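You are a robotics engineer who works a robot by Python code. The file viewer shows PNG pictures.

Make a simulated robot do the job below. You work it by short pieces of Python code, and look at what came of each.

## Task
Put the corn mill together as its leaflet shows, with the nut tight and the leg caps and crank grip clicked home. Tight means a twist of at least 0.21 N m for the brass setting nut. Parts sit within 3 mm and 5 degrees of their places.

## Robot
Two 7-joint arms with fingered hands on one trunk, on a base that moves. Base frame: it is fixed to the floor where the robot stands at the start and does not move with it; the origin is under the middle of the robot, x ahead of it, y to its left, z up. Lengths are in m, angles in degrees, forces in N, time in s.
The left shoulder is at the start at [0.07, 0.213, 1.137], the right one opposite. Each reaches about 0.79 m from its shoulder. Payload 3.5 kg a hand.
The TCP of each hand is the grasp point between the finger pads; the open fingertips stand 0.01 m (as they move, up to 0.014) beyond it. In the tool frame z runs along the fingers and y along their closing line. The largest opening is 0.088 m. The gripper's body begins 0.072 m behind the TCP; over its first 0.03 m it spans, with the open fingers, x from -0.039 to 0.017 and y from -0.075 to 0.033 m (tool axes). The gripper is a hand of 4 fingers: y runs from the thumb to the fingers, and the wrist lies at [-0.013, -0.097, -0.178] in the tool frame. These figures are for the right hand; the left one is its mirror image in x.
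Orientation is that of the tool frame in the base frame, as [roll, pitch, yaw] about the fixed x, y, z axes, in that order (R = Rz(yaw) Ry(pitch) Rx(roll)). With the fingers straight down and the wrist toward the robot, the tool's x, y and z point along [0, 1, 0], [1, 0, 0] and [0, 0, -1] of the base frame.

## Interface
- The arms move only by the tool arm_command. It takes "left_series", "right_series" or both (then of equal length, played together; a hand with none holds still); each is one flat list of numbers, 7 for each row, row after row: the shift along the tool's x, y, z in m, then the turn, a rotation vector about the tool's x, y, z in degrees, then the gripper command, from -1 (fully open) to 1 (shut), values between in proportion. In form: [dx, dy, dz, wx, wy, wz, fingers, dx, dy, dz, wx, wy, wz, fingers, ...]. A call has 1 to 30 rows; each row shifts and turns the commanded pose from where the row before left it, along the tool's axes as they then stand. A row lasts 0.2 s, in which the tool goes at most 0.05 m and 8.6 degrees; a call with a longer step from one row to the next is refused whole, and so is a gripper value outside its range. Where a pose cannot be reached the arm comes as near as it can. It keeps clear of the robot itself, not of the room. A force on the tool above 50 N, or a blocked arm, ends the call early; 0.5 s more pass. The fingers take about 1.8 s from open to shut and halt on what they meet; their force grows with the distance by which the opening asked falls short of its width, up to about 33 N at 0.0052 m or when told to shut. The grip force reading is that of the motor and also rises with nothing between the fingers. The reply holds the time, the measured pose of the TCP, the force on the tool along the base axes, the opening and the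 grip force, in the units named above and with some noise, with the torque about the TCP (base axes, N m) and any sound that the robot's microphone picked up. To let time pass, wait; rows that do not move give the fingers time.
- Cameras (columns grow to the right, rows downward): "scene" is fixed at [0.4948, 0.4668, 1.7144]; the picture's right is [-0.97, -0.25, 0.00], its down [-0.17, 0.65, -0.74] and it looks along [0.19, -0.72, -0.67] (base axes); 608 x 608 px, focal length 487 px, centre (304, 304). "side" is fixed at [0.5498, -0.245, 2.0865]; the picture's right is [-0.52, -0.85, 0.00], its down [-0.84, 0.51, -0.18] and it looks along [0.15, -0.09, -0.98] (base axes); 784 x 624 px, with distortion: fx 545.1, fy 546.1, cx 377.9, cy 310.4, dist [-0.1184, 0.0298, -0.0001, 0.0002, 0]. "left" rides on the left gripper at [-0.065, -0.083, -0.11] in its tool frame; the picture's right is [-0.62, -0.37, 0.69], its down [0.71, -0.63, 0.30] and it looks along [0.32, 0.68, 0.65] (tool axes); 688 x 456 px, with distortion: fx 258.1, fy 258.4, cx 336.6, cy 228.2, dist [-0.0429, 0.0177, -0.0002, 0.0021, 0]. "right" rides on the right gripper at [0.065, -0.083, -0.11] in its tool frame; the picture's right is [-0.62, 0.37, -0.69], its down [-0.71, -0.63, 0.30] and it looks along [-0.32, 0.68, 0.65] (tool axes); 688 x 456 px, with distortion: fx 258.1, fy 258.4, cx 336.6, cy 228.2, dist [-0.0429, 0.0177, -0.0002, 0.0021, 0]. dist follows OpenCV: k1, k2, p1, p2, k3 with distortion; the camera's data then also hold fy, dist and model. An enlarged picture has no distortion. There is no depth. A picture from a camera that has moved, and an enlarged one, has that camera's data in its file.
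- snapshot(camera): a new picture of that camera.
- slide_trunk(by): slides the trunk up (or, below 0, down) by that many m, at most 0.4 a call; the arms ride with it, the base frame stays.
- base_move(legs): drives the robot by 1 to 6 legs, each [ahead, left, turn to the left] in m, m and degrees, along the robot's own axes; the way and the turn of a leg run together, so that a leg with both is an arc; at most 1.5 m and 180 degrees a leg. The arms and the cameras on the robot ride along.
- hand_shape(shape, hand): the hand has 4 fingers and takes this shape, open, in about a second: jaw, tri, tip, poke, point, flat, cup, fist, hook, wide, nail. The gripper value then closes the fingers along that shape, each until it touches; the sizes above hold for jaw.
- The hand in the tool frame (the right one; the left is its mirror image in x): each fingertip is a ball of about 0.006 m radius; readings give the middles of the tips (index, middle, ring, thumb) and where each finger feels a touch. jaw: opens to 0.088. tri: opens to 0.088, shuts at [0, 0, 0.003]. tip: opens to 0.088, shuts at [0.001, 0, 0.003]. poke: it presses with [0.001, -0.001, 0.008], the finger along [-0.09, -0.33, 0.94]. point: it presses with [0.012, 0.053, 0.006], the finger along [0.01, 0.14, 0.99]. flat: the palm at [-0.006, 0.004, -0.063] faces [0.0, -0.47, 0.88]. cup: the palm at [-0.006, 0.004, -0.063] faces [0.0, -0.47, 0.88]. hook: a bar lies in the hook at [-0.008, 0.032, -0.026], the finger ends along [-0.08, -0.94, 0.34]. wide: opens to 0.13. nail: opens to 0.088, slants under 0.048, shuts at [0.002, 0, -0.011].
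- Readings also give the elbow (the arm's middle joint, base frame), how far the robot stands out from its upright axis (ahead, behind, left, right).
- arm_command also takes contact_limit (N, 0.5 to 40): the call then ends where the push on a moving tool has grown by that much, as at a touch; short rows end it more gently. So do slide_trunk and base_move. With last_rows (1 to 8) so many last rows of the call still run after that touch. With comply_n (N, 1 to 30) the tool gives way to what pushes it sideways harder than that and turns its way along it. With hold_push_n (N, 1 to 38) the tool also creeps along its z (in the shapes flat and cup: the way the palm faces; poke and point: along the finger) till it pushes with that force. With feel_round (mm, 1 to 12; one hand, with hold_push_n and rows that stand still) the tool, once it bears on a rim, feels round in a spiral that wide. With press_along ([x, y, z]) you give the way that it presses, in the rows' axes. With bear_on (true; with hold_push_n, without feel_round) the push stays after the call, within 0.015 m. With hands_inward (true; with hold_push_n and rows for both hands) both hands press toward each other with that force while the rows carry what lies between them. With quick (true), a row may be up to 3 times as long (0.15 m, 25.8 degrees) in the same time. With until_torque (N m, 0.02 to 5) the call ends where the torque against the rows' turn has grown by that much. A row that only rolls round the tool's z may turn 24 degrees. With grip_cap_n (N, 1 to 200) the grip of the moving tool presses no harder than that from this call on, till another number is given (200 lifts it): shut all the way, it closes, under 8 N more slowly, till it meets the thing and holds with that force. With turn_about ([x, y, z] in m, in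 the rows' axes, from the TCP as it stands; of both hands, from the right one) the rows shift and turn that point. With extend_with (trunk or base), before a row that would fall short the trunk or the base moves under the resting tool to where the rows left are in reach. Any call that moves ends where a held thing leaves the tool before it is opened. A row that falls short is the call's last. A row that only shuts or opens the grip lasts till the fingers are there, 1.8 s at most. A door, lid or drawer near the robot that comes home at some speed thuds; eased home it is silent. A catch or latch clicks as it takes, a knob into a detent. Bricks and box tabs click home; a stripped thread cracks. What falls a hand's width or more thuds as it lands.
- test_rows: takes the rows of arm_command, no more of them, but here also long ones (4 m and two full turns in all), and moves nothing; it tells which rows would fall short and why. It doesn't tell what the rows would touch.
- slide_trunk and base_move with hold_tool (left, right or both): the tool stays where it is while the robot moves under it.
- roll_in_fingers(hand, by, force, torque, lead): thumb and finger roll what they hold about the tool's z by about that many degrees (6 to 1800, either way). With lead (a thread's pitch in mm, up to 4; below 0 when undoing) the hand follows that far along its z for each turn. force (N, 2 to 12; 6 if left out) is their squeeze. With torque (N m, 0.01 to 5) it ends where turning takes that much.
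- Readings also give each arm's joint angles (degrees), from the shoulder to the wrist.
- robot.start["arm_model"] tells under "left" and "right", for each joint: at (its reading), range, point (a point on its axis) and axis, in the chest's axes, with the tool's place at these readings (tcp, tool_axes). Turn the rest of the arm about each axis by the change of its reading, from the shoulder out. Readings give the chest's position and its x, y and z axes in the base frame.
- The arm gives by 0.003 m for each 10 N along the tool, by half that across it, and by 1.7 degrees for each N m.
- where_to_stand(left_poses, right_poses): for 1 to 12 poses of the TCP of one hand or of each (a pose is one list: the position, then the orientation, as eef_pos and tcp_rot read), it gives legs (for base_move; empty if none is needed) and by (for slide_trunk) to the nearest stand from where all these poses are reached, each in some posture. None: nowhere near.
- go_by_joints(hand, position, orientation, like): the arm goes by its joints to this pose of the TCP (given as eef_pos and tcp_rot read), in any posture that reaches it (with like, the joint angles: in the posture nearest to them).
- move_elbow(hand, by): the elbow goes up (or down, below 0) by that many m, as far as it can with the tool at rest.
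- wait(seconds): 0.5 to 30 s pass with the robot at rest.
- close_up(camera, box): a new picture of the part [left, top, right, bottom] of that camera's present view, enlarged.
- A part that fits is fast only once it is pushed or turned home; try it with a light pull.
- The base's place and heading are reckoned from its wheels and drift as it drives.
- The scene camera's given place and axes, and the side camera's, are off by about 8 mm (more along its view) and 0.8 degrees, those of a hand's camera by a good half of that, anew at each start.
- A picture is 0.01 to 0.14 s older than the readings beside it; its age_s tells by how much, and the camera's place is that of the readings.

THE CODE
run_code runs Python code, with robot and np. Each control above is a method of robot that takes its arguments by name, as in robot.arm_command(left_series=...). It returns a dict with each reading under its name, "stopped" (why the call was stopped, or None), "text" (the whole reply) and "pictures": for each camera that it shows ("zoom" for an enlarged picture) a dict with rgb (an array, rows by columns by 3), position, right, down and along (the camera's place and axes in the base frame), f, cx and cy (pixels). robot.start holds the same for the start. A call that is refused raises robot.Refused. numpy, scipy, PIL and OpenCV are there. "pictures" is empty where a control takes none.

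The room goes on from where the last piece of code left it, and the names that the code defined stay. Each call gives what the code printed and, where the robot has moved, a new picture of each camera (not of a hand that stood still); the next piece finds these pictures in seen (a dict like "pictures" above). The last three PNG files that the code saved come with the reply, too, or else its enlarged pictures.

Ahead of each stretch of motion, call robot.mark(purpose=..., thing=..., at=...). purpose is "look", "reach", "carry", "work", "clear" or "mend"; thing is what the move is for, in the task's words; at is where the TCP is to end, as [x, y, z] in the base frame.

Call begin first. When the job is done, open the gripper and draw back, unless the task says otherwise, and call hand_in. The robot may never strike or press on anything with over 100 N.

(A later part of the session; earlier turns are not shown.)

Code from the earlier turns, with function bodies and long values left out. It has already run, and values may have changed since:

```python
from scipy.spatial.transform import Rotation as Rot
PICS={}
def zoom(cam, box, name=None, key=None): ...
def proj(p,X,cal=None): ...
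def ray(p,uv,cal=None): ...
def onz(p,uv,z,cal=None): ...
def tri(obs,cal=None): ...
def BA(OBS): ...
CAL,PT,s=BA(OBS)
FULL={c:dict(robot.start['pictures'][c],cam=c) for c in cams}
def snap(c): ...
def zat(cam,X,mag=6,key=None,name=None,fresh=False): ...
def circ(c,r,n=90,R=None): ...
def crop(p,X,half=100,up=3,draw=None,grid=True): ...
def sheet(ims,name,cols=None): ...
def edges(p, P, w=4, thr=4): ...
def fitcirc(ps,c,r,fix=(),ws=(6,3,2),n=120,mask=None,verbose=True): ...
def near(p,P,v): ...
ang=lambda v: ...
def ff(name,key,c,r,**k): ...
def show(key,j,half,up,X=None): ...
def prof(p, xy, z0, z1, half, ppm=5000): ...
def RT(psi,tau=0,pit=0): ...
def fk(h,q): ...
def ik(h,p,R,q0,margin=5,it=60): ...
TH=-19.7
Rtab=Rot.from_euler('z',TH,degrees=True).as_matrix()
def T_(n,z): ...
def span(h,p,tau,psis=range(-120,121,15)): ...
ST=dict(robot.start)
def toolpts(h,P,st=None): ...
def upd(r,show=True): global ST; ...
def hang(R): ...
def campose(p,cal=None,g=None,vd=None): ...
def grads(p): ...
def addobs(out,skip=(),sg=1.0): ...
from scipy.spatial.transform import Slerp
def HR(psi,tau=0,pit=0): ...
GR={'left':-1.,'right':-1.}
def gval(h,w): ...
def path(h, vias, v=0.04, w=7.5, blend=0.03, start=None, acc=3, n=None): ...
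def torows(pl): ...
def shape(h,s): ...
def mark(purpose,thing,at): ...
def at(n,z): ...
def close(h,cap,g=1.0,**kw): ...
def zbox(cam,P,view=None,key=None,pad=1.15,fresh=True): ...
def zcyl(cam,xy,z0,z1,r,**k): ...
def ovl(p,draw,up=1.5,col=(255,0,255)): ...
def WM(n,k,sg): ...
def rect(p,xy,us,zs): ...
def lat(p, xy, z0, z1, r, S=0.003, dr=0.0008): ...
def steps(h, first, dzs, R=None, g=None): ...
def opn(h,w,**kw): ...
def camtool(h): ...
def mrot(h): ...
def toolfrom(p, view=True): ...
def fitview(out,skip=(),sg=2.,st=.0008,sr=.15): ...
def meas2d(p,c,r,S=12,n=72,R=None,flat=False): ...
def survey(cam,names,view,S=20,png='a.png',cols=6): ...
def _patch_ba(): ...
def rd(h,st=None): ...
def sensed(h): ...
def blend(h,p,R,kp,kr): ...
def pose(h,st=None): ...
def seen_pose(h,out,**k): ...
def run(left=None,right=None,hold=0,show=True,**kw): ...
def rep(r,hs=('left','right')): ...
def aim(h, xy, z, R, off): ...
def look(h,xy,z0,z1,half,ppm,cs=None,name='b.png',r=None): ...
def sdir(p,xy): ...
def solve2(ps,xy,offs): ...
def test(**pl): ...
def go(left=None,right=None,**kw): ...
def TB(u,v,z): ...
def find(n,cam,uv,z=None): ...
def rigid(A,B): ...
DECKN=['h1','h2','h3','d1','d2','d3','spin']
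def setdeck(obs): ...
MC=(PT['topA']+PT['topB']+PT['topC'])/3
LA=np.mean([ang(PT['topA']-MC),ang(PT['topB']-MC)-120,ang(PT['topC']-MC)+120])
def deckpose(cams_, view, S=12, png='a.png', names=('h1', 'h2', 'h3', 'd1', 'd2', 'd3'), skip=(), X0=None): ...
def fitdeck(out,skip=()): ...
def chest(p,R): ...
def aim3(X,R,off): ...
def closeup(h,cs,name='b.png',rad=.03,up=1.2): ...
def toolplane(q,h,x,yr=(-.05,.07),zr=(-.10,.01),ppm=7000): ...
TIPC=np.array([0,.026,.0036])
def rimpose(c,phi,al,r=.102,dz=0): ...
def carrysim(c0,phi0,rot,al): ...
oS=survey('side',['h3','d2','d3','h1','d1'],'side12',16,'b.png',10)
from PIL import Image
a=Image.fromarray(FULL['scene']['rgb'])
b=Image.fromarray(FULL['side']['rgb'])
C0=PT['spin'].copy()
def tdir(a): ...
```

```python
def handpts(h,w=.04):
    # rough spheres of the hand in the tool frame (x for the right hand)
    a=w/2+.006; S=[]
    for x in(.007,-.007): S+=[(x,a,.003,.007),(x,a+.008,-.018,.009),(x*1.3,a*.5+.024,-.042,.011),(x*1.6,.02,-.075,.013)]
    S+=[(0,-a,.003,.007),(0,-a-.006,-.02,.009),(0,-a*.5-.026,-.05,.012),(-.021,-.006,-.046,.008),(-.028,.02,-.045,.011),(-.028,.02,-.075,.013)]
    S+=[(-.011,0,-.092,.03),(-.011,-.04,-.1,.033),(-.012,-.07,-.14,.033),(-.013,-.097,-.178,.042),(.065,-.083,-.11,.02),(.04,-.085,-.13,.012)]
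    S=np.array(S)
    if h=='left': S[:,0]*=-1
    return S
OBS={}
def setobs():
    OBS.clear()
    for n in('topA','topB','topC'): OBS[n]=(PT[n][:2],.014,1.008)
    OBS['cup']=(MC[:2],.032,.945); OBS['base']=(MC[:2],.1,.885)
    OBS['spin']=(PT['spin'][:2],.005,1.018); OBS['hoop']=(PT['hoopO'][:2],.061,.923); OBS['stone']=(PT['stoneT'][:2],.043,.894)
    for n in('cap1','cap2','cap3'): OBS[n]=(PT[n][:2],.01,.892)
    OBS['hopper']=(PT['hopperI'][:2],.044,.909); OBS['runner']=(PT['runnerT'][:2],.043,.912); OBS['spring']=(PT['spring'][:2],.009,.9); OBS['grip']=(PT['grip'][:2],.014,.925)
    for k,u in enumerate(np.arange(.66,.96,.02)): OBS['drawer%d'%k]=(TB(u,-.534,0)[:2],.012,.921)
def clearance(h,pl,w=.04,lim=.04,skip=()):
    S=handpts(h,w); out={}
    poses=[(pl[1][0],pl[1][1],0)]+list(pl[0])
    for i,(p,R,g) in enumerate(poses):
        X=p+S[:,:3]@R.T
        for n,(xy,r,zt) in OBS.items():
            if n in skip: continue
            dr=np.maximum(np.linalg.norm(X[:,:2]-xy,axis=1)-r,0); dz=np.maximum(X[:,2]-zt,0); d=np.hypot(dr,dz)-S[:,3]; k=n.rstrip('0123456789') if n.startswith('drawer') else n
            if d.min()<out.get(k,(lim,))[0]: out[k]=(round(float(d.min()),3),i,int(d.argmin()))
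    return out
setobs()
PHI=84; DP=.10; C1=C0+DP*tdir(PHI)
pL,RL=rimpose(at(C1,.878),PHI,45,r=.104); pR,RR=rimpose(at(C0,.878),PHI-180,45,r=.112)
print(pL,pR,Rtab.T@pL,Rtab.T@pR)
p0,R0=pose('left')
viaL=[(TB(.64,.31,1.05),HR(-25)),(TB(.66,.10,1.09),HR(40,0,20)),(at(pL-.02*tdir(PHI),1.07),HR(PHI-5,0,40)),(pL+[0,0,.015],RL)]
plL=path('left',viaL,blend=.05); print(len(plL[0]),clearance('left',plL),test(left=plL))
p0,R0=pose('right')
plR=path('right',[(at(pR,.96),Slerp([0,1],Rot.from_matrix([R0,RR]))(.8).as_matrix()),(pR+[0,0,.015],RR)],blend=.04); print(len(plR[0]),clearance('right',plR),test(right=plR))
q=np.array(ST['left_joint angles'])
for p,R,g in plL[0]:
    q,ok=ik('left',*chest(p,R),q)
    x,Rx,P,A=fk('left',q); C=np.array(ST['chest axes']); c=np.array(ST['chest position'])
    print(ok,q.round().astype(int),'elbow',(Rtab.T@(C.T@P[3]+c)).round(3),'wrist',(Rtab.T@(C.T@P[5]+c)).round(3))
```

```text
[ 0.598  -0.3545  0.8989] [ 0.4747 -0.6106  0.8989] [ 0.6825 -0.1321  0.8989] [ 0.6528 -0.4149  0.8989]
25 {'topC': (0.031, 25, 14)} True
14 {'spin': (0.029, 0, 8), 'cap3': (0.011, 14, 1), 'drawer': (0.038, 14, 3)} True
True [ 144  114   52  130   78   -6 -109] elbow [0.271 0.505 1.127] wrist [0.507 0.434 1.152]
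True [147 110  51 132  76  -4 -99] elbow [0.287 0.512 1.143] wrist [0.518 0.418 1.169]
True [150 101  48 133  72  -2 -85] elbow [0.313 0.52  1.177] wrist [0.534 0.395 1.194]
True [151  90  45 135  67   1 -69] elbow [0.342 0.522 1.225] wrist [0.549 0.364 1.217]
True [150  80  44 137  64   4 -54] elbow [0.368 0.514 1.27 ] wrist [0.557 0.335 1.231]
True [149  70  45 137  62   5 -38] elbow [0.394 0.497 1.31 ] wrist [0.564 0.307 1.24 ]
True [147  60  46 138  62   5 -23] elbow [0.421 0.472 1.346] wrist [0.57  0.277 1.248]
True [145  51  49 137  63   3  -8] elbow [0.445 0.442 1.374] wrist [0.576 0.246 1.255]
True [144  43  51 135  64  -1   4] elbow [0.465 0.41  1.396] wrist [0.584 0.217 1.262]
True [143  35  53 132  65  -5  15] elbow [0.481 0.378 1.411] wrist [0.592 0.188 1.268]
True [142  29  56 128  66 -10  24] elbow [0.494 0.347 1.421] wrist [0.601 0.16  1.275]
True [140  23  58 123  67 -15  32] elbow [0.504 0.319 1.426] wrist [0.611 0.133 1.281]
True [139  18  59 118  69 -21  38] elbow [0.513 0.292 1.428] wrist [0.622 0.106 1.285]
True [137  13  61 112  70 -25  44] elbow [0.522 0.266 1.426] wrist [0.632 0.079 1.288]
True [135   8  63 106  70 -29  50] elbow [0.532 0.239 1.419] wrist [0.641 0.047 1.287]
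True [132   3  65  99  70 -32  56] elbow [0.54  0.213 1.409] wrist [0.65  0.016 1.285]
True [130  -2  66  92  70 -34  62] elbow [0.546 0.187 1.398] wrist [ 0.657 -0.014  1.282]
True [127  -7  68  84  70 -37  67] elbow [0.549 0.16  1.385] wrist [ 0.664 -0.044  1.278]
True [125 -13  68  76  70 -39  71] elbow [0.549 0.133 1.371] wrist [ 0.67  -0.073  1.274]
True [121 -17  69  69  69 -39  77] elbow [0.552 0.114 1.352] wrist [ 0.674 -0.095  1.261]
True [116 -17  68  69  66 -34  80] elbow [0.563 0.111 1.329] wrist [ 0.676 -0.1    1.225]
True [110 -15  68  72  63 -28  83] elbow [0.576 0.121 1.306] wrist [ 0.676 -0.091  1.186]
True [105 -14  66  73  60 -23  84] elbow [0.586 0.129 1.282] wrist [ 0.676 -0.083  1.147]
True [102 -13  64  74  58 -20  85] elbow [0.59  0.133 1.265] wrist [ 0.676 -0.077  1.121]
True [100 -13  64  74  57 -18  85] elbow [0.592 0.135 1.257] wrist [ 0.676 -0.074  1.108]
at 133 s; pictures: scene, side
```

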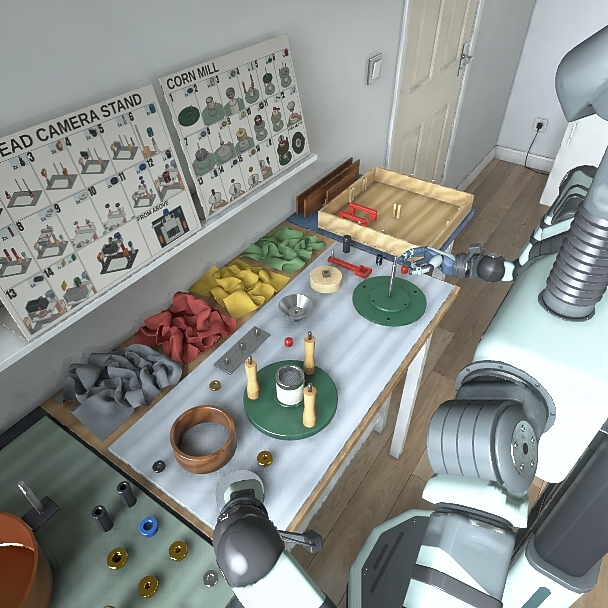

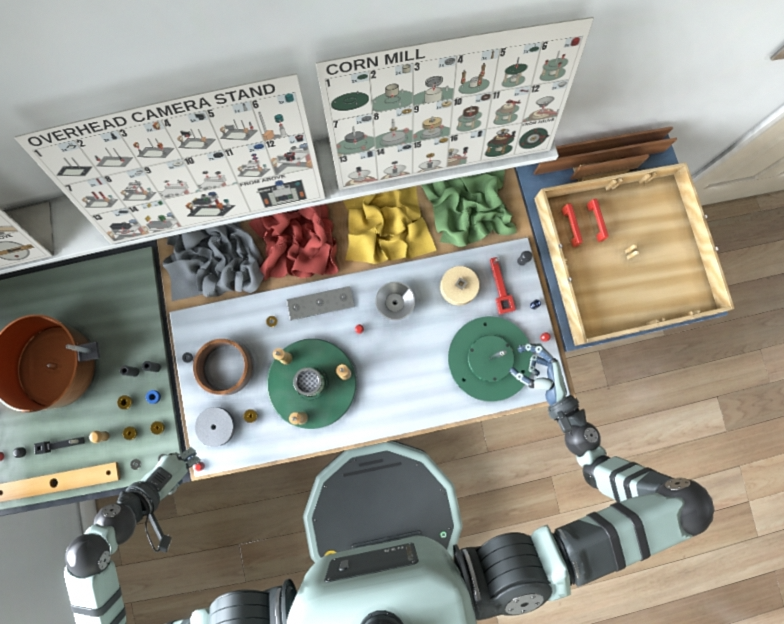

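```python
PHI=82.5; DP=.10; C1=C0+DP*tdir(PHI)
pL,RL=rimpose(at(C1,.878),PHI,45,r=.104); pR,RR=rimpose(at(C0,.878),PHI-180,45,r=.112)
viaL=[(TB(.64,.31,1.05),HR(-25)),(TB(.66,.10,1.08),HR(40,0,20)),(at(pL-.01*tdir(PHI),1.06),HR(PHI-5,0,40)),(pL+[0,0,.014],RL)]
plL=path('left',viaL,blend=.06); print(len(plL[0]),clearance('left',plL))
p0,R0=pose('right')
plR=path('right',[(at(pR,.965),Slerp([0,1],Rot.from_matrix([R0,RR]))(.8).as_matrix()),(pR+[0,0,.014],RR)],blend=.04,n=20); print(len(plR[0]),clearance('right',plR))
mark('reach','deck (rim, with both hands)',pR)
r=go(left=plL,right=plR,hold=1)
print(r['left_fingertips'],r['right_fingertips'])
```

```text
24 {'topC': (0.031, 24, 14)}
20 {'spin': (0.029, 0, 8), 'cap3': (0.014, 20, 1), 'drawer': (0.037, 20, 3)}
t 139.3 stopped: None {"left joints allow a turn about the tool's z of": [200.0, -150.0], "right joints allow a turn about the tool's z of": [100.0, -120.0]}
  left [ 0.6035 -0.356   0.9154] psi,tau,pit [82.4  -0.42 44.9 ] F [0.7, 0.7, 0.1] T [0.0, 0.03, -0.01] w 0.0402 gf 0.1 q [101, -12, 63, 75, 56, -19, 84]
  right [ 0.471  -0.6109  0.9117] psi,tau,pit [-97.8   -0.28  45.  ] F [0.0, 0.2, 0.2] T [0.0, -0.02, 0.0] w 0.039 gf 0.1 q [126, 25, -36, 97, -26, -28, 68]
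   sensed-cmd mm [1.  0.8 1.6] deg [-0.08 -0.33  0.22] est [ 0.603  -0.3562  0.9138]
   sensed-cmd mm [-1.8 -1.  -1.1] deg [ 0.17  0.24 -0.11] est [ 0.4715 -0.6101  0.9123]
[[-0.0066, 0.0259, 0.0027], [0.0066, 0.0254, 0.0028], [0.0211, -0.0065, -0.0467], [-0.0001, -0.027, 0.0027]] [[0.0068, 0.0249, 0.0025], [-0.0066, 0.0259, 0.003], [-0.0204, -0.006, -0.0459], [0.0, -0.0263, 0.0021]]
at 139 s; pictures: scene, right, left, side
```

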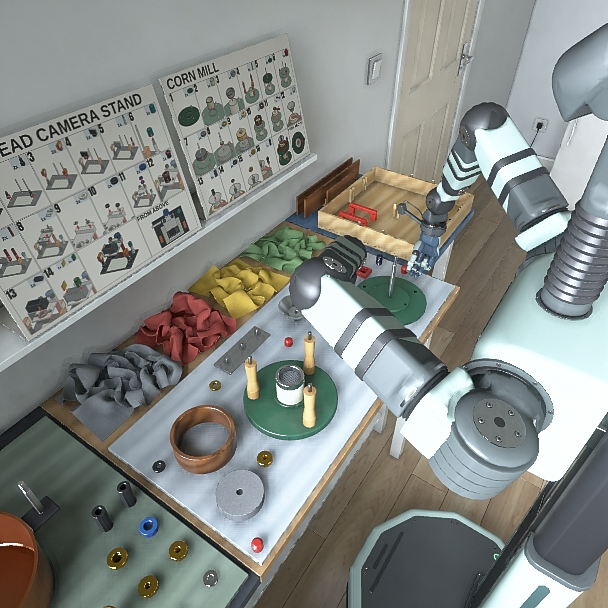

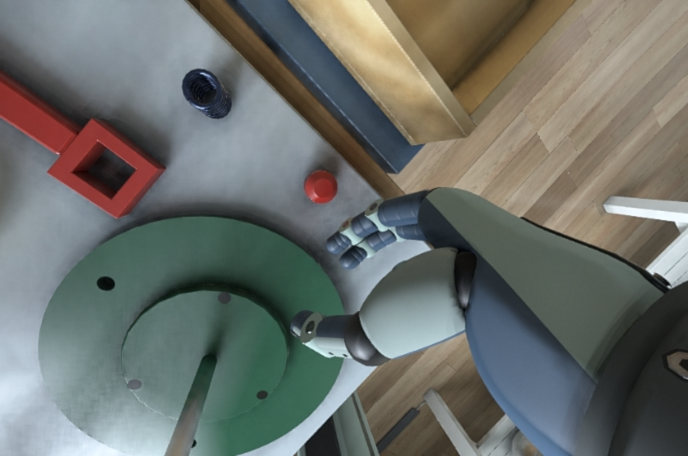

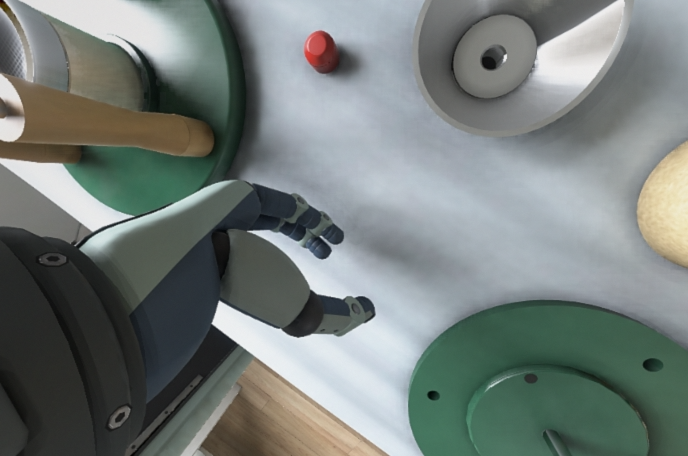

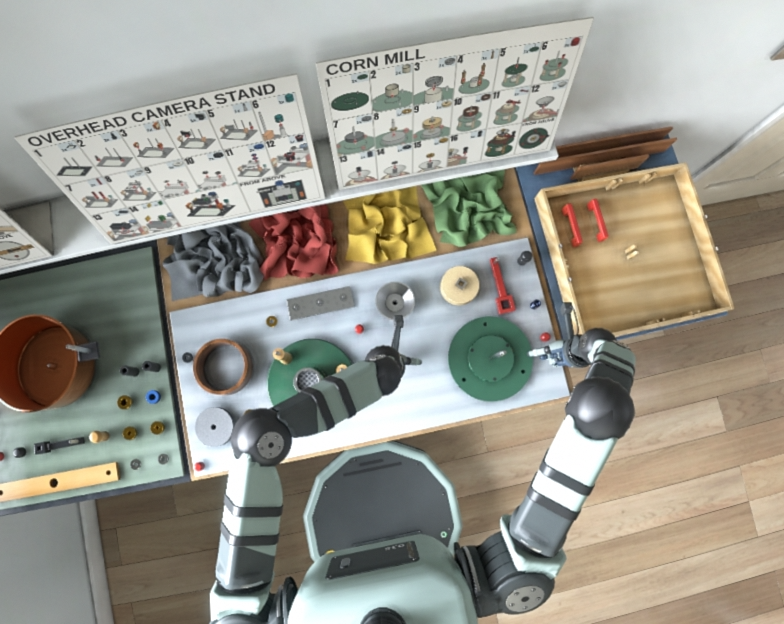

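```python
oR=survey('right',['h1','d1','d2','d3'],'r_rim',S=22,png='a.png'); fitview(oR)
oL=survey('left',['h1','h3','d2'],'l_rim',S=22,png='b.png'); fitview(oL)
for h in('left','right'):
    p,R=pose(h); t=p+R@TIPC; print(h,'tip',t,'rel deck',Rot.from_euler('z',-(PHI+TH),degrees=True).apply(t-C0))
p=zbox('right',np.vstack([circ(pose('right')[0]+pose('right')[1]@TIPC,.04,8)])); Image.fromarray(p['rgb']).save('c.png')
```

```text
r_rim [-0.4 -0.3 -0.3] [ 0.01 -0.1   0.04] res [ 0.  -0.   0.2  0.  -0.3  0.1 -0.1 -0.2]
  tool seen [ 0.471  -0.6103  0.912 ] cam [ 0.4703 -0.6102  0.9119] read [ 0.4715 -0.6101  0.9123]
l_rim [ 0.4  0.9 -0.3] [-0.08  0.05  0.05] res [-0.3  0.1 -0.1 -0.2  0.5  0.3]
  tool seen [ 0.6026 -0.3566  0.9141] cam [ 0.6034 -0.3558  0.9137] read [ 0.603  -0.3562  0.9138]
left tip [ 0.6103 -0.3421  0.8929] rel deck [ 0.2046 -0.0003  0.8929]
right tip [ 0.4642 -0.6242  0.8914] rel deck [-0.113   0.0007  0.8914]
at 139 s; pictures: a.png, b.png, c.png
```

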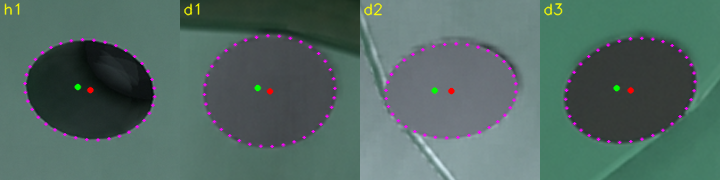

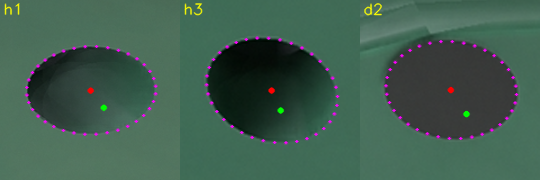

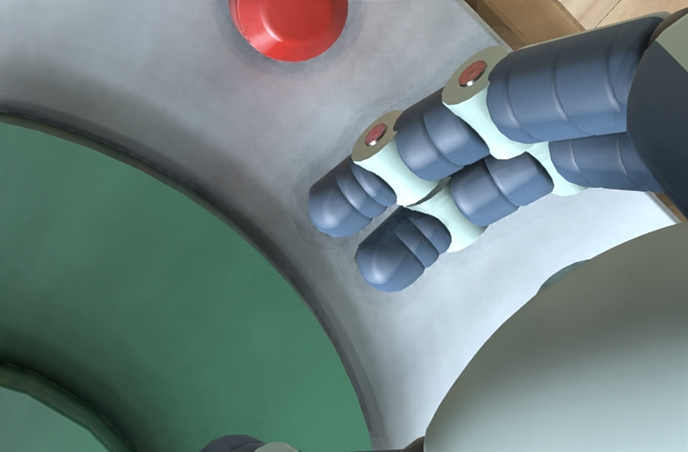

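```python
pl={}
for h in('left','right'):
    p,R=pose(h); t=p+R@TIPC; pl[h]=steps(h,p-[0,0,(t[2]-.8815)*.6],[(t[2]-.8815)*.4]+[.0015]*5)
r=go(left=pl['left'],right=pl['right'],contact_limit=2.5)
print(r['text'][:400])
for h in('left','right'):
    p,R=pose(h); print(h,'tip',p+R@TIPC,r[h+'_fingertips'],r.get(h+'_touch'))
```

```text
t 141.1 stopped: stopped in row 6 (left hand): the force on the tool changed by as much as was asked; the commanded pose now lies on the row's line, as far along as the tool got {'left_touch': [None, [0.0074, 0.0422, 0.0], None, None], 'right_touch': [None, [-0.0064, 0.0409, -0.0008], None, None], "left joints allow a turn about the tool's z of": [190.0, -160.0], "right joints allow a turn about the tool's z of": [100.0, -120.0]}
  left [ 0.6038 -0.3558  0.9008] psi,tau,pit [82.5  -0.42 44.8 ] F [-0.7, 0.1, 0.5] T [0.05, 0.02, 0.01] w 0.0398 gf 0.1 q [100, -13, 62, 73, 55, -18, 84]
  right [ 0.4709 -0.6109  0.9007] psi,tau,pit [-97.8   -0.28  44.9 ] F [-0.5, 0.4, 1.3] T [0.0, 0.02, 0.04] w 0.0391 gf 0.1 q [124, 26, -35, 96, -25, -27, 68]
   sensed-cmd mm [ 1.  -0.2  5.2] deg [ 0.02 -0.21  0.14] est [ 0.6035 -0.3563  0.9001]
   sensed-cmd mm [-0.3 -0.4  5.3] deg [ 0.04  0.18 -0.11] est [ 0.4713 -0.6103  0.9003]
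t: 141.1
left_eef_pos: [0.6038, -0.3558, 0.9008]
left_tcp_rot: [-135.2, 0.3, 153.1]
left_wrist_force: [-0.7, 0.1, 0.5]
left_wrist_torque: [0.05, 0.02, 0.01]
left_width: 0.0398
left_finger_force: 0.1
left_shape: tri
left_fingertips: [[-0.0066, 0.0259, 0.0027], [0.0082, 0.0256, 0.0033], [0.0211, -0.0065, -0.0467], [-0.0001, -0.027, 0.0027]]
left_touch: [-, [0.0074, 0.0422, 0.0], -, -]
left_joint ang
left tip [ 0.6108 -0.3422  0.8792] [[-0.0066, 0.0259, 0.0027], [0.0082, 0.0256, 0.0033], [0.0211, -0.0065, -0.0467], [-0.0001, -0.027, 0.0027]] [None, [0.0074, 0.0422, 0.0], None, None]
right tip [ 0.464  -0.6243  0.8793] [[0.0068, 0.0249, 0.0025], [-0.0067, 0.0245, 0.004], [-0.0204, -0.006, -0.0459], [0.0, -0.0263, 0.0021]] [None, [-0.0064, 0.0409, -0.0008], None, None]
at 141 s; pictures: scene, right, left, side
```

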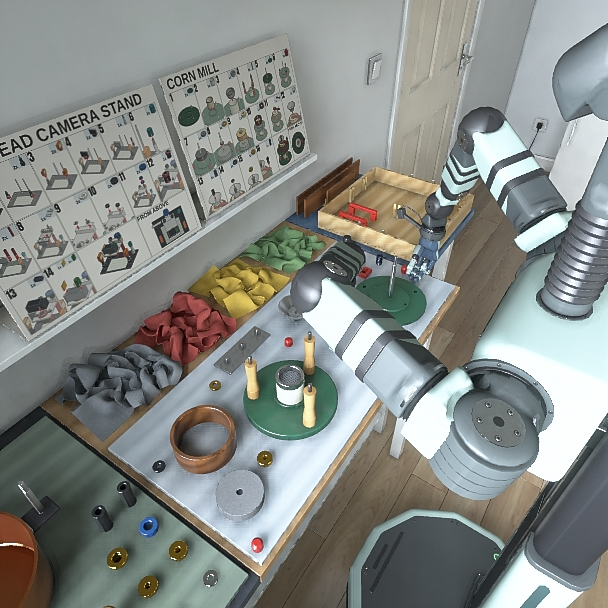

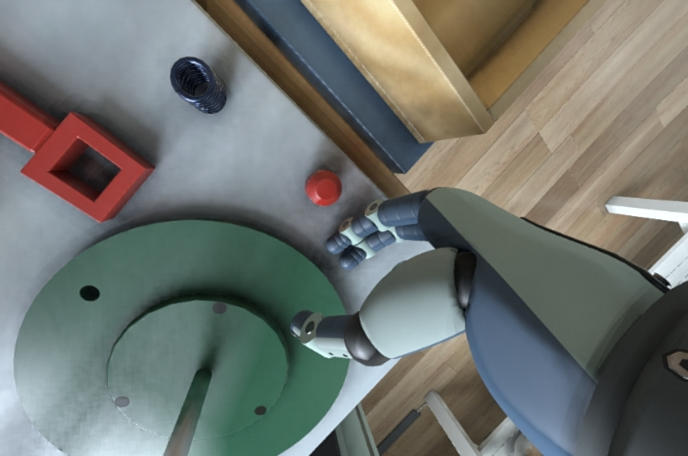

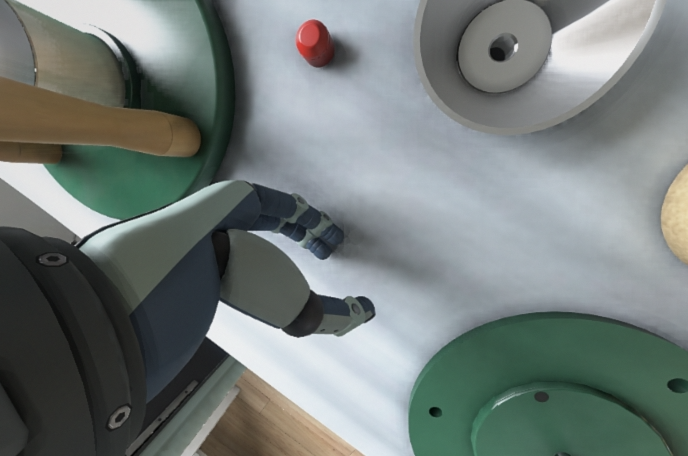

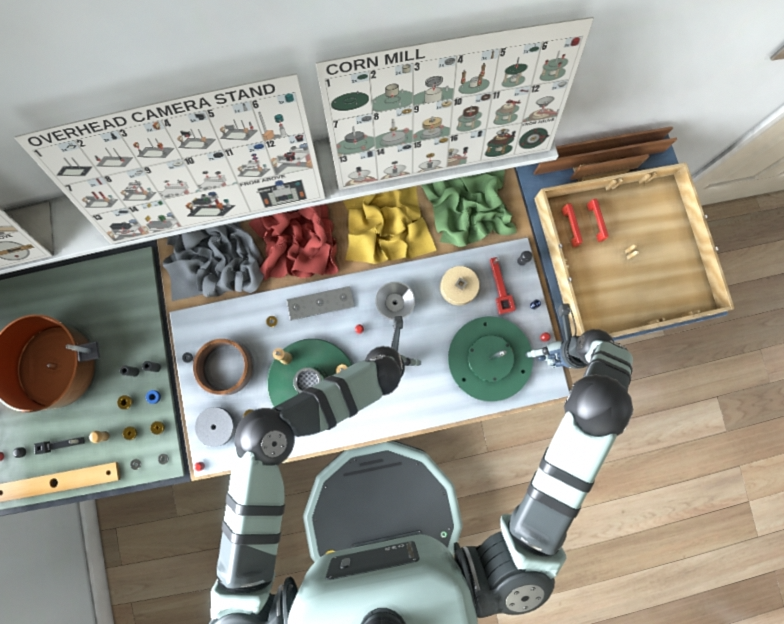

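```python
g7=gval('left',.07); pl={}
for h,sh in(('left',0),('right',.014)):
    p,R=pose(h); d=tdir(PHI)*sh
    P=[p+[0,0,.004],p+d*.5+[0,0,.009],p+d+[0,0,.013],p+d+[0,0,.013],p+d+[0,0,.012]]+[p+d+[0,0,.012-.001*k] for k in range(1,9)]
    pl[h]=([(x,R,g) for x,g in zip(P,[GR[h]]+[g7]*20)],(p,R))
r=go(left=pl['left'],right=pl['right'],contact_limit=2.5)
for h in('left','right'):
    p,R=pose(h); ft=np.array(r[h+'_fingertips']); print(h,'tips',p+ft[:2]@R.T,ft.tolist(),r.get(h+'_touch'))
```

```text
t 143.6 stopped: stopped in row 9 (left hand): the force on the tool changed by as much as was asked; the commanded pose now lies on the row's line, as far along as the tool got {'left_touch': [[-0.0032, 0.045, 0.0087], None, None, None], "left joints allow a turn about the tool's z of": [190.0, -160.0], "right joints allow a turn about the tool's z of": [110.0, -120.0]}
  left [ 0.6039 -0.3568  0.91  ] psi,tau,pit [82.4  -0.42 44.8 ] F [0.1, 0.4, 0.2] T [0.02, -0.05, 0.01] w 0.0686 gf 0.0 q [101, -13, 62, 74, 55, -19, 84]
  right [ 0.4767 -0.5993  0.9102] psi,tau,pit [-97.9   -0.42  45.  ] F [0.3, 0.3, 0.3] T [0.05, -0.01, 0.0] w 0.0684 gf 0.1 q [126, 24, -34, 99, -24, -27, 69]
   sensed-cmd mm [-0.  -0.4  6.1] deg [ 0.05 -0.14  0.08] est [ 0.6035 -0.3565  0.9102]
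   sensed-cmd mm [-0.1 -1.1  5.4] deg [ 0.13  0.11 -0.02] est [ 0.4777 -0.5984  0.9097]
left tips [[ 0.6219 -0.3382  0.8796]
 [ 0.6095 -0.3294  0.8792]] [[-0.008, 0.0391, 0.0043], [0.0071, 0.0409, 0.003], [0.0211, -0.0065, -0.0467], [-0.0003, -0.042, 0.0018]] [[-0.0032, 0.045, 0.0087], None, None, None]
right tips [[ 0.4719 -0.6257  0.8786]
 [ 0.4596 -0.6194  0.8792]] [[0.0075, 0.041, 0.0029], [-0.0063, 0.0406, 0.0025], [-0.0204, -0.006, -0.0459], [-0.0009, -0.0415, 0.0023]] None
at 144 s; pictures: scene, right, left, side
```

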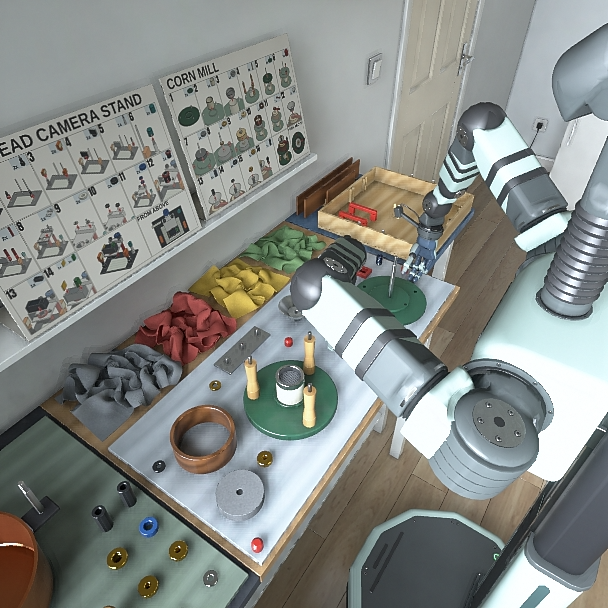

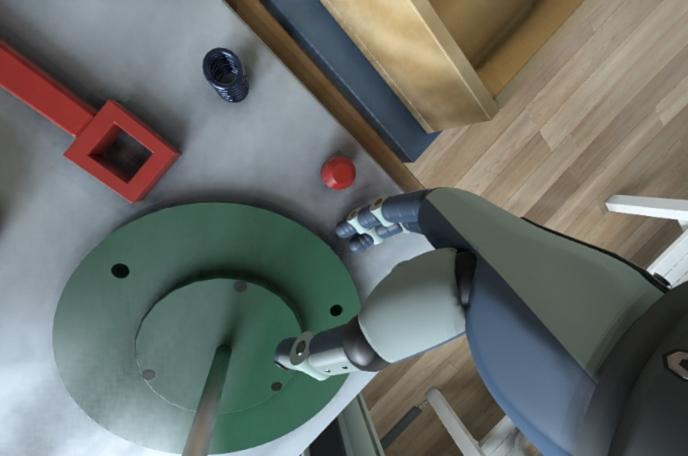

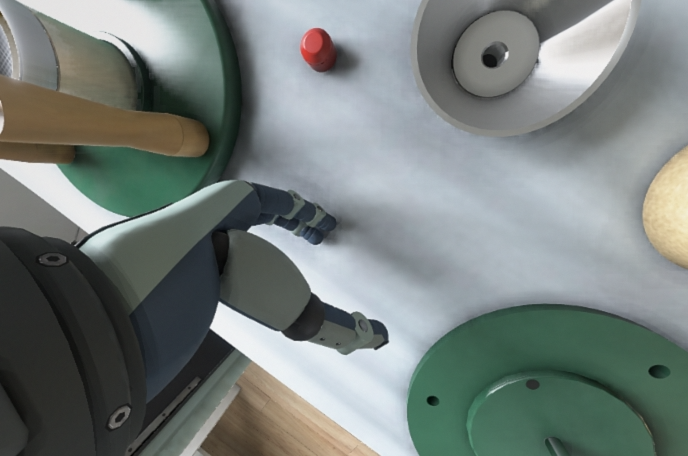

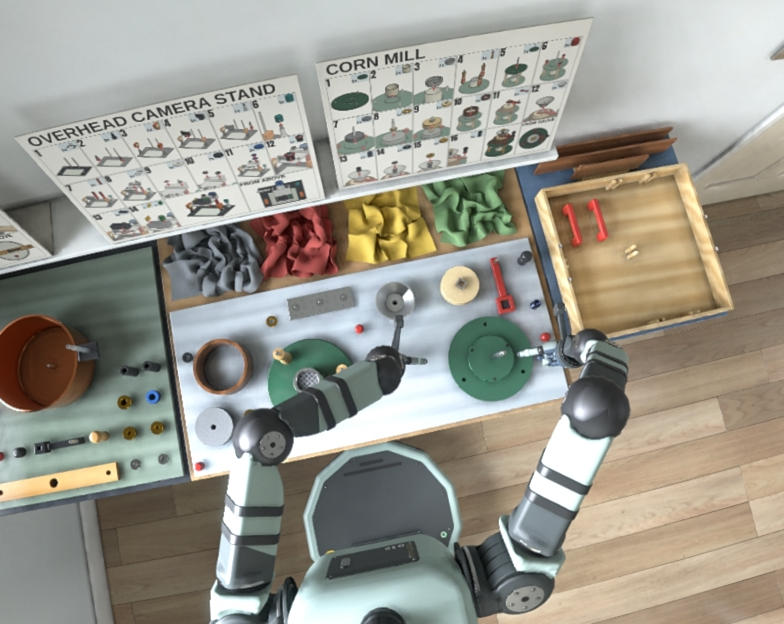

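```python
p,R=pose('right'); d=tdir(PHI)
tgt=p+d*.115+[0,0,.0003]
mark('carry','deck (slide it between both hands)',tgt)
r=go(right=path('right',[(tgt,R)],v=.01,acc=2),contact_limit=9)
for h in('left','right'):
    p,R=pose(h); ft=np.array(r[h+'_fingertips']); print(h,'tips',p+ft[:2]@R.T,ft.tolist(),r.get(h+'_touch'))
```

```text
t 145.3 stopped: stopped in row 4 (right hand): the force on the tool changed by as much as was asked; the commanded pose now lies on the row's line, as far along as the tool got {'right_touch': [[0.0063, 0.0381, 0.0059], [-0.0071, 0.037, 0.0075], None, None], "right joints allow a turn about the tool's z of": [130.0, -130.0]}
  right [ 0.4835 -0.5853  0.9117] psi,tau,pit [-98.1   -0.28  44.3 ] F [-1.8, -2.6, -0.4] T [-0.09, 0.08, 0.01] w 0.0692 gf 0.0 q [127, 22, -33, 102, -23, -25, 70]
   sensed-cmd mm [-46.9 -89.5   1.2] deg [-0.62  0.26 -0.35] est [ 0.4834 -0.5856  0.9111]
left tips [[ 0.6219 -0.3382  0.8796]
 [ 0.6095 -0.3294  0.8792]] [[-0.008, 0.0391, 0.0043], [0.0071, 0.0409, 0.003], [0.0211, -0.0065, -0.0467], [-0.0003, -0.042, 0.0018]] None
right tips [[ 0.4776 -0.6134  0.8801]
 [ 0.465  -0.6068  0.881 ]] [[0.0079, 0.0412, 0.0031], [-0.0063, 0.0406, 0.0025], [-0.0204, -0.006, -0.0459], [-0.0009, -0.0415, 0.0023]] [[0.0063, 0.0381, 0.0059], [-0.0071, 0.037, 0.0075], None, None]
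at 145 s; pictures: scene, right, side
```

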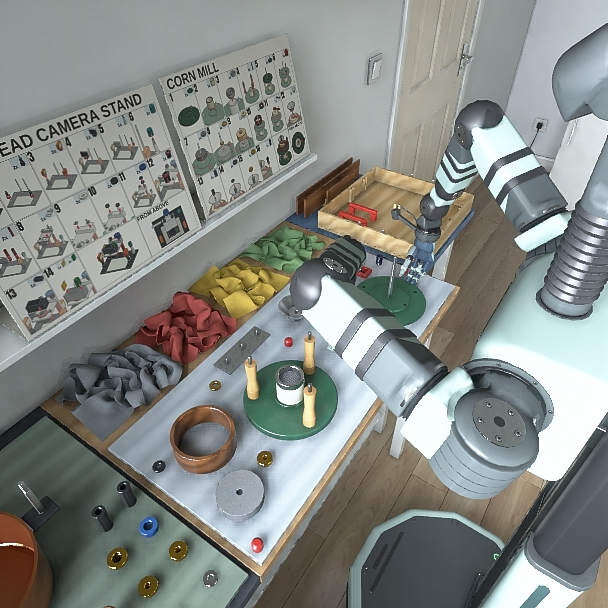

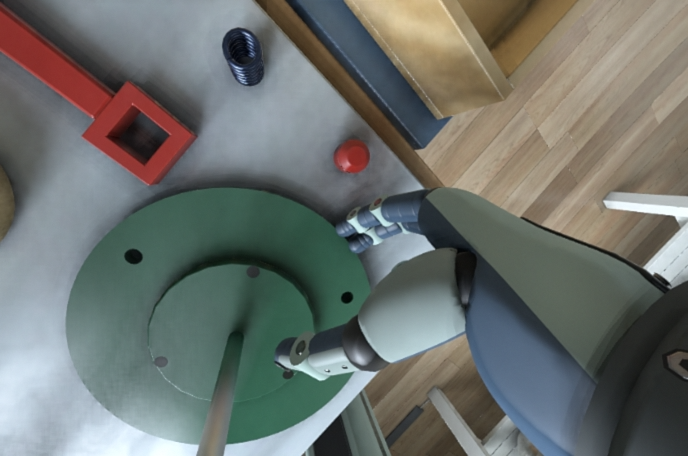

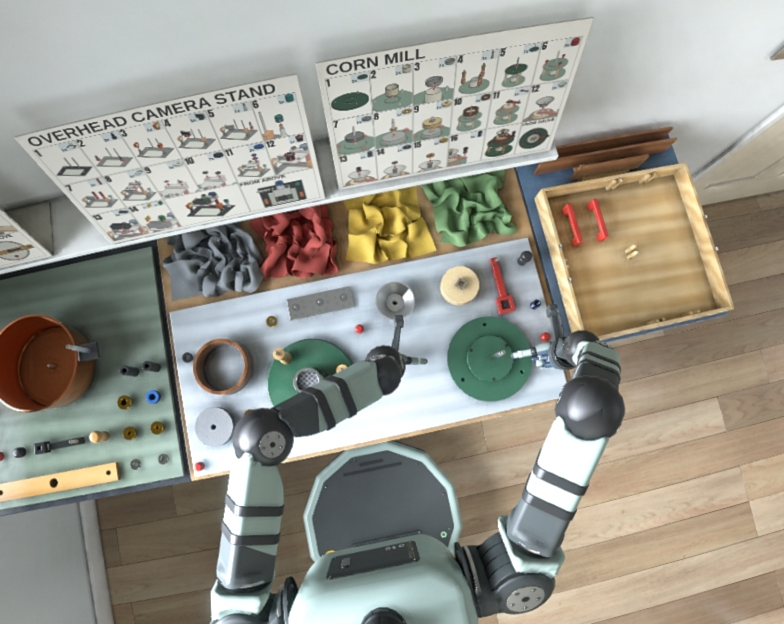

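```python
def drift(names,cam='side',S=8,png='a.png'):
    o=survey(cam,names,'dr',S=S,png=png,cols=7); res={}
    for n,(k,uv) in o.items():
        X=onz(PICS[k],uv,PT[n][2]); res[n]=X; print(n,((X-PT[n])[:2]*1000).round(1),end='; ')
    print(); return res
res=drift(['runnerT','hopperI','stoneT','hoopO','cap2','bwashO'],S=8)
res=drift(['h1','h3','d2','d3'],S=16,png='b.png')
p,R=pose('right'); q=zbox('right',circ(p+R@[0,.041,.003],.022,8)); Image.fromarray(q['rgb']).save('c.png')
```

```text
runnerT [-0.1  0.1]; hopperI [-0.1  0.3]; stoneT [ 0. -0.]; hoopO [-0.1  0.1]; cap2 [0.2 0.1]; bwashO [0.  0.1]; 
h1 [0.8 1.6]; h3 [1.1 1.6]; d2 [1.  1.7]; d3 [1.  1.8];
at 145 s; pictures: a.png, b.png, c.png
```

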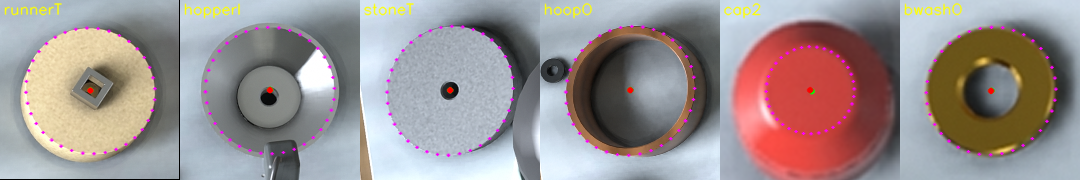

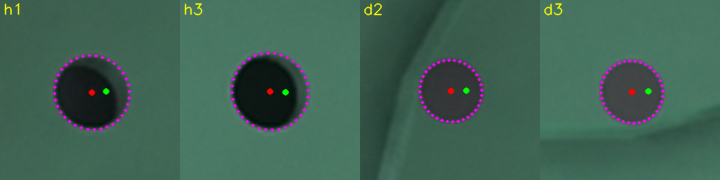

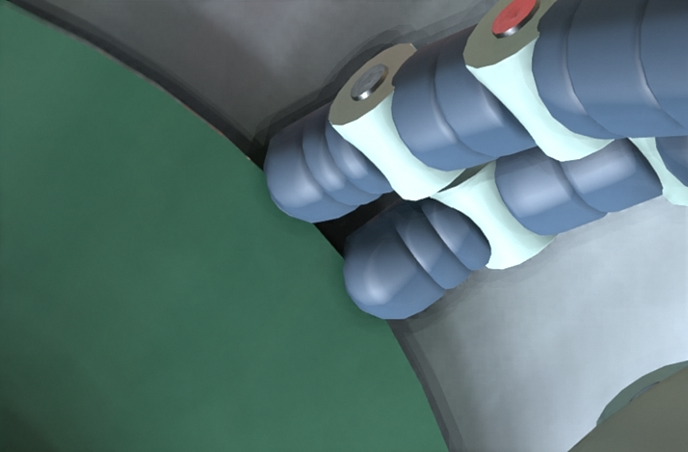

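```python
p,R=pose('right'); d=tdir(PHI)
tgt=at(p+d*.106,.9098)
r=go(right=path('right',[(at(p+d*.004,.9100),R),(tgt,R)],v=.01,acc=3,blend=.002),hold=1)
for h in('left','right'):
    p,R=pose(h); ft=np.array(r[h+'_fingertips']); print(h,'tips',p+ft[:2]@R.T,ft.tolist(),r.get(h+'_touch'))
for n in DECKN: PT[n]=PT[n]+d*.108
res=drift(['runnerT','hopperI','stoneT','hoopO','cap2','bwashO'],S=8)
res=drift(['h1','h2','h3','d1','d2','d3'],S=25,png='b.png')
```

```text
t 148.6 stopped: None {'right_touch': [[0.0058, 0.0349, 0.0057], [-0.0061, 0.0361, 0.0068], None, None], "right joints allow a turn about the tool's z of": [170.0, -170.0]}
  right [ 0.532  -0.4917  0.9098] psi,tau,pit [-97.7   -0.28  44.7 ] F [-0.9, -3.7, -0.6] T [-0.12, 0.03, 0.02] w 0.0678 gf 0.1 q [128, 11, -22, 112, -18, -17, 80]
   sensed-cmd mm [ 0.1  1.  -0.5] deg [ 0.42 -0.15  0.35] est [ 0.5319 -0.4908  0.9096]
left tips [[ 0.6219 -0.3382  0.8796]
 [ 0.6095 -0.3294  0.8792]] [[-0.008, 0.0391, 0.0043], [0.0071, 0.0409, 0.003], [0.0211, -0.0065, -0.0467], [-0.0003, -0.042, 0.0018]] None
right tips [[ 0.5261 -0.5169  0.8794]
 [ 0.5134 -0.5098  0.88  ]] [[0.007, 0.0395, 0.0034], [-0.0075, 0.0388, 0.0033], [-0.0204, -0.006, -0.0459], [-0.0009, -0.0415, 0.0023]] [[0.0058, 0.0349, 0.0057], [-0.0061, 0.0361, 0.0068], None, None]
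runnerT [0.5 1.4]; hopperI [0.6 1.6]; stoneT [0.8 1.3]; hoopO [0.6 1.4]; cap2 [0.7 1.4]; bwashO [0.7 1.4]; 
h1 [-0.4  2.7]; h2 [-0.2  2.8]; h3 [-0.   2.8]; d1 [-0.4  2.7]; d2 [-0.2  2.6]; d3 [-0.2  2.8];
at 149 s; pictures: scene, right, side, a.png, b.png
```

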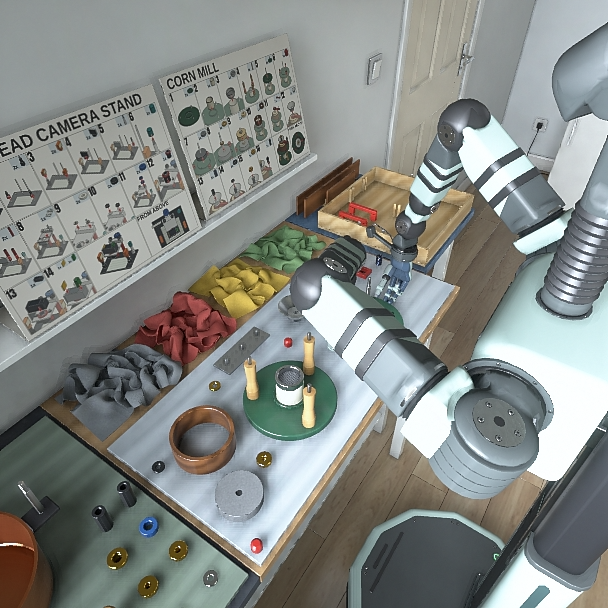

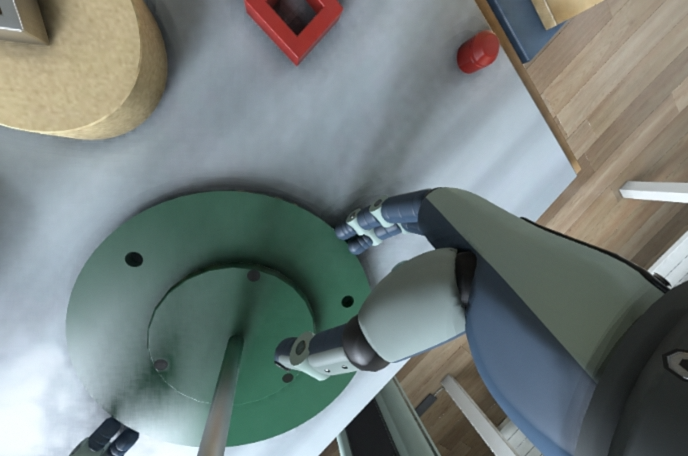

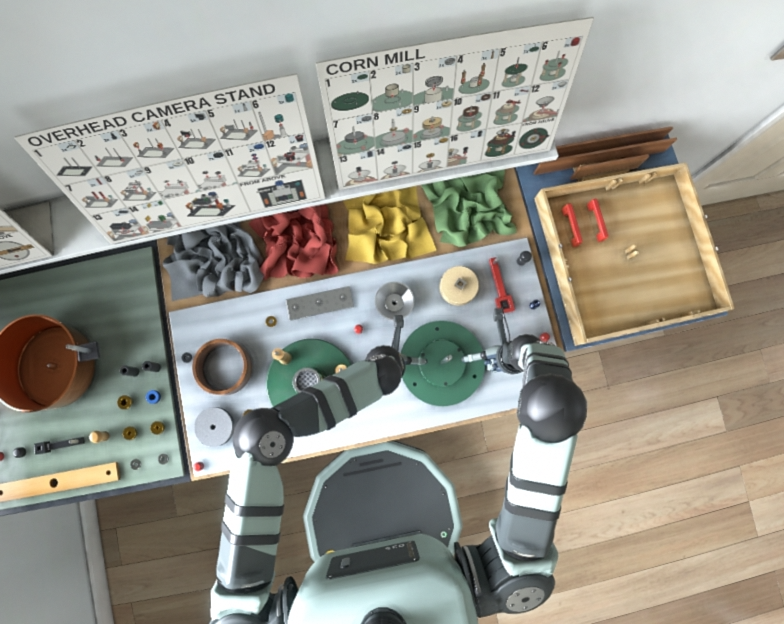

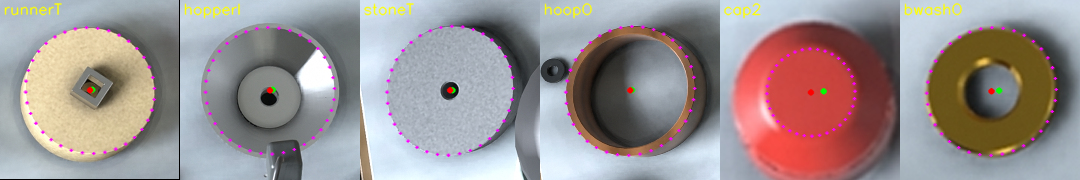

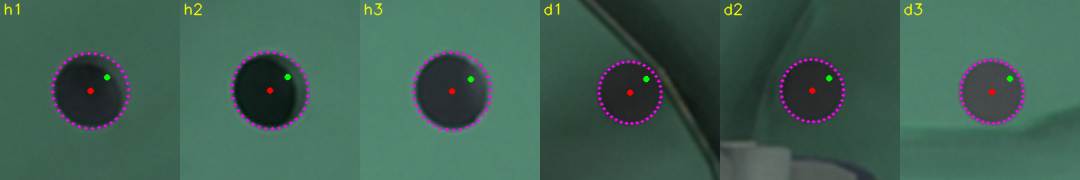

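```python
setdeck(res)
ONMAT=['bwash','kwash','hoop','stone','nut','cap1','cap2','cap3','hophole','runsq','crankpin','grip','spring','stoneT','runnerT','hopperI','hoopO','bwashO','kwashO']
for n in ONMAT: PT[n]=PT[n]+[.00065,.0014,0]
r1=drift(['topA'],'side',S=10); r2=drift(['topA','topB','topC'],'scene',S=10,png='b.png')
oL=survey('left',['h1','h3','d2'],'l_rim2',S=18,png='c.png'); seen_pose('left',oL)
oR=survey('right',['h1','h2','d1','d3'],'r_rim2',S=18,png=None); seen_pose('right',oR)
C1=at('spin',0)
for h in('left','right'):
    p,R=pose(h); ft=np.array(ST[h+'_fingertips']); print(h,'tips rel deck',Rot.from_euler('z',-(PHI+TH),degrees=True).apply(p+ft[:2]@R.T-C1), 'tcp',Rot.from_euler('z',-(PHI+TH),degrees=True).apply(p-C1))
```

```text
deck [ 0.5656 -0.4252  1.0175] h1 at -24.39 [[0.1, -0.1], [-0.1, 0.0], [-0.1, -0.0], [0.1, 0.1], [0.0, 0.0], [-0.0, 0.0]]
topA [0.8 1.2]; 
topA [0.6 1.2]; topB [0.6 1.6]; topC [0.2 1.7]; 
l_rim2 [1.  0.1 0.2] [0.01 0.06 0.01] res [-0.2  0.1  0.1 -0.2  0.4  0. ]
  tool seen [ 0.6031 -0.358   0.9098] cam [ 0.603  -0.3569  0.9103] read [ 0.6035 -0.3565  0.9102]
r_rim2 [ 0.3 -0.8  0.1] [ 0.1   0.01 -0.05] res [-0.2  0.1 -0.  -0.2  0.2 -0.   0.1 -0.1]
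  tool seen [ 0.5317 -0.4901  0.9086] cam [ 0.5318 -0.4891  0.9089] read [ 0.5319 -0.4908  0.9096]
left tips rel deck [[ 0.1019 -0.0106  0.8793]
 [ 0.1041  0.0045  0.8789]] tcp [ 0.0772 -0.0026  0.9099]
right tips rel deck [[-0.0991 -0.0064  0.8786]
 [-0.0986  0.0081  0.8792]] tcp [-0.0733  0.0003  0.9088]
at 149 s; pictures: a.png, b.png, c.png
```

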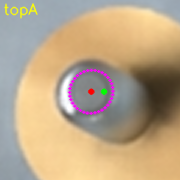

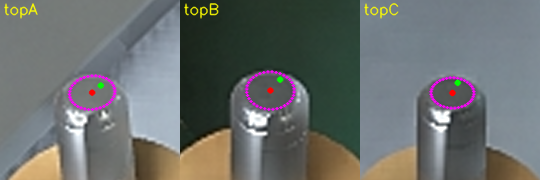

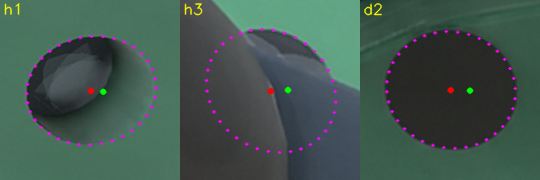

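```python
dm=np.array([.00055,.00145,0])
for n in('topA','topB','topC','cupM'): PT[n]=PT[n]+dm
MC=MC+dm
p,R=pose('left'); tgt=p-tdir(PHI)*.004+tdir(PHI+90)*.0028
mark('reach','deck (rim, with both hands)',tgt)
r=go(left=([(p+tdir(PHI+90)*.0022-tdir(PHI)*.0015,R,GR['left']),(tgt,R,GR['left'])],(p,R)))
def midpt():
    pl_,Rl=pose('left'); pr,Rr=pose('right'); return [float(x) for x in Rr.T@((pl_-pr)/2)]
def both(r):
    for h in('left','right'):
        print(h,r[h+'_eef_pos'],'F',r.get(h+'_mean force') or r[h+'_wrist_force'],'tips',r[h+'_fingertips'][:2],'touch',r.get(h+'_touch'))
    print('gap',np.linalg.norm(np.array(r['left_eef_pos'])-r['right_eef_pos']).round(4))
still=lambda h,n:[0,0,0,0,0,0,GR[h]]*n
r=upd(robot.arm_command(left_series=still('left',6),right_series=still('right',6),hold_push_n=20,hands_inward=True,turn_about=midpt()))
both(r); print(r['text'][:300])
```

```text
t 149.3 stopped: None {'left_touch': [[-0.0068, 0.0373, 0.0073], [0.0055, 0.0375, 0.007], None, None], "left joints allow a turn about the tool's z of": [190.0, -150.0]}
  left [ 0.5998 -0.3592  0.9096] psi,tau,pit [82.4  -0.42 44.8 ] F [1.0, 0.7, 1.1] T [0.02, -0.02, -0.03] w 0.069 gf 0.0 q [101, -13, 63, 74, 56, -19, 84]
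   sensed-cmd mm [ 0.7 -0.1 -0.5] deg [ 0.07 -0.08 -0.01] est [ 0.5991 -0.36    0.9098]
t 151.0 stopped: None {'left_mean force': [4.51, 11.35, 4.18], 'left_touch': [[-0.0074, 0.0429, 0.0049], [0.0058, 0.044, 0.0069], None, None], 'right_mean force': [-5.78, -12.51, 3.33], 'right_touch': [[0.0072, 0.043, 0.003], [-0.0055, 0.0439, 0.0055], None, None], "left joints allow a turn about the tool's z of": [190.0, -150.0], "right joints allow a turn about the tool's z of": [170.0, -190.0]}
  left [ 0.5981 -0.3656  0.9097] psi,tau,pit [83.02 -0.41 42.7 ] F [6.6, 18.4, 4.9] T [0.73, -0.27, 0.06] w 0.0703 gf 0.1 q [101, -17, 62, 70, 57, -21, 85]
  right [ 0.535  -0.4839  0.912 ] psi,tau,pit [-97.99  -0.14  42.8 ] F [-8.4, -17.4, 2.7] T [-0.65, 0.28, 0.0] w 0.0711 gf 0.0 q [129, 9, -20, 113, -17, -17, 82]
left [0.5981, -0.3656, 0.9097] F [4.51, 11.35, 4.18] tips [[-0.0086, 0.0443, 0.0028], [0.0068, 0.046, 0.0021]] touch [[-0.0074, 0.0429, 0.0049], [0.0058, 0.044, 0.0069], None, None]
right [0.535, -0.4839, 0.912] F [-5.78, -12.51, 3.33] tips [[0.0078, 0.0442, 0.0024], [-0.0075, 0.0461, 0.0036]] touch [[0.0072, 0.043, 0.003], [-0.0055, 0.0439, 0.0055], None, None]
gap 0.1341
t: 151.0
left_eef_pos: [0.5981, -0.3656, 0.9097]
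left_tcp_rot: [-137.3, 0.3, 153.6]
left_wrist_force: [6.6, 18.4, 4.9]
left_mean force: [4.51, 11.35, 4.18]
left_wrist_torque: [0.73, -0.27, 0.06]
left_width: 0.0703
left_finger_force: 0.1
left_shape: tri
left_fingertips: [[-0.0086, 0.0443, 0.0028], [0
at 151 s; pictures: scene, right, left, side
```

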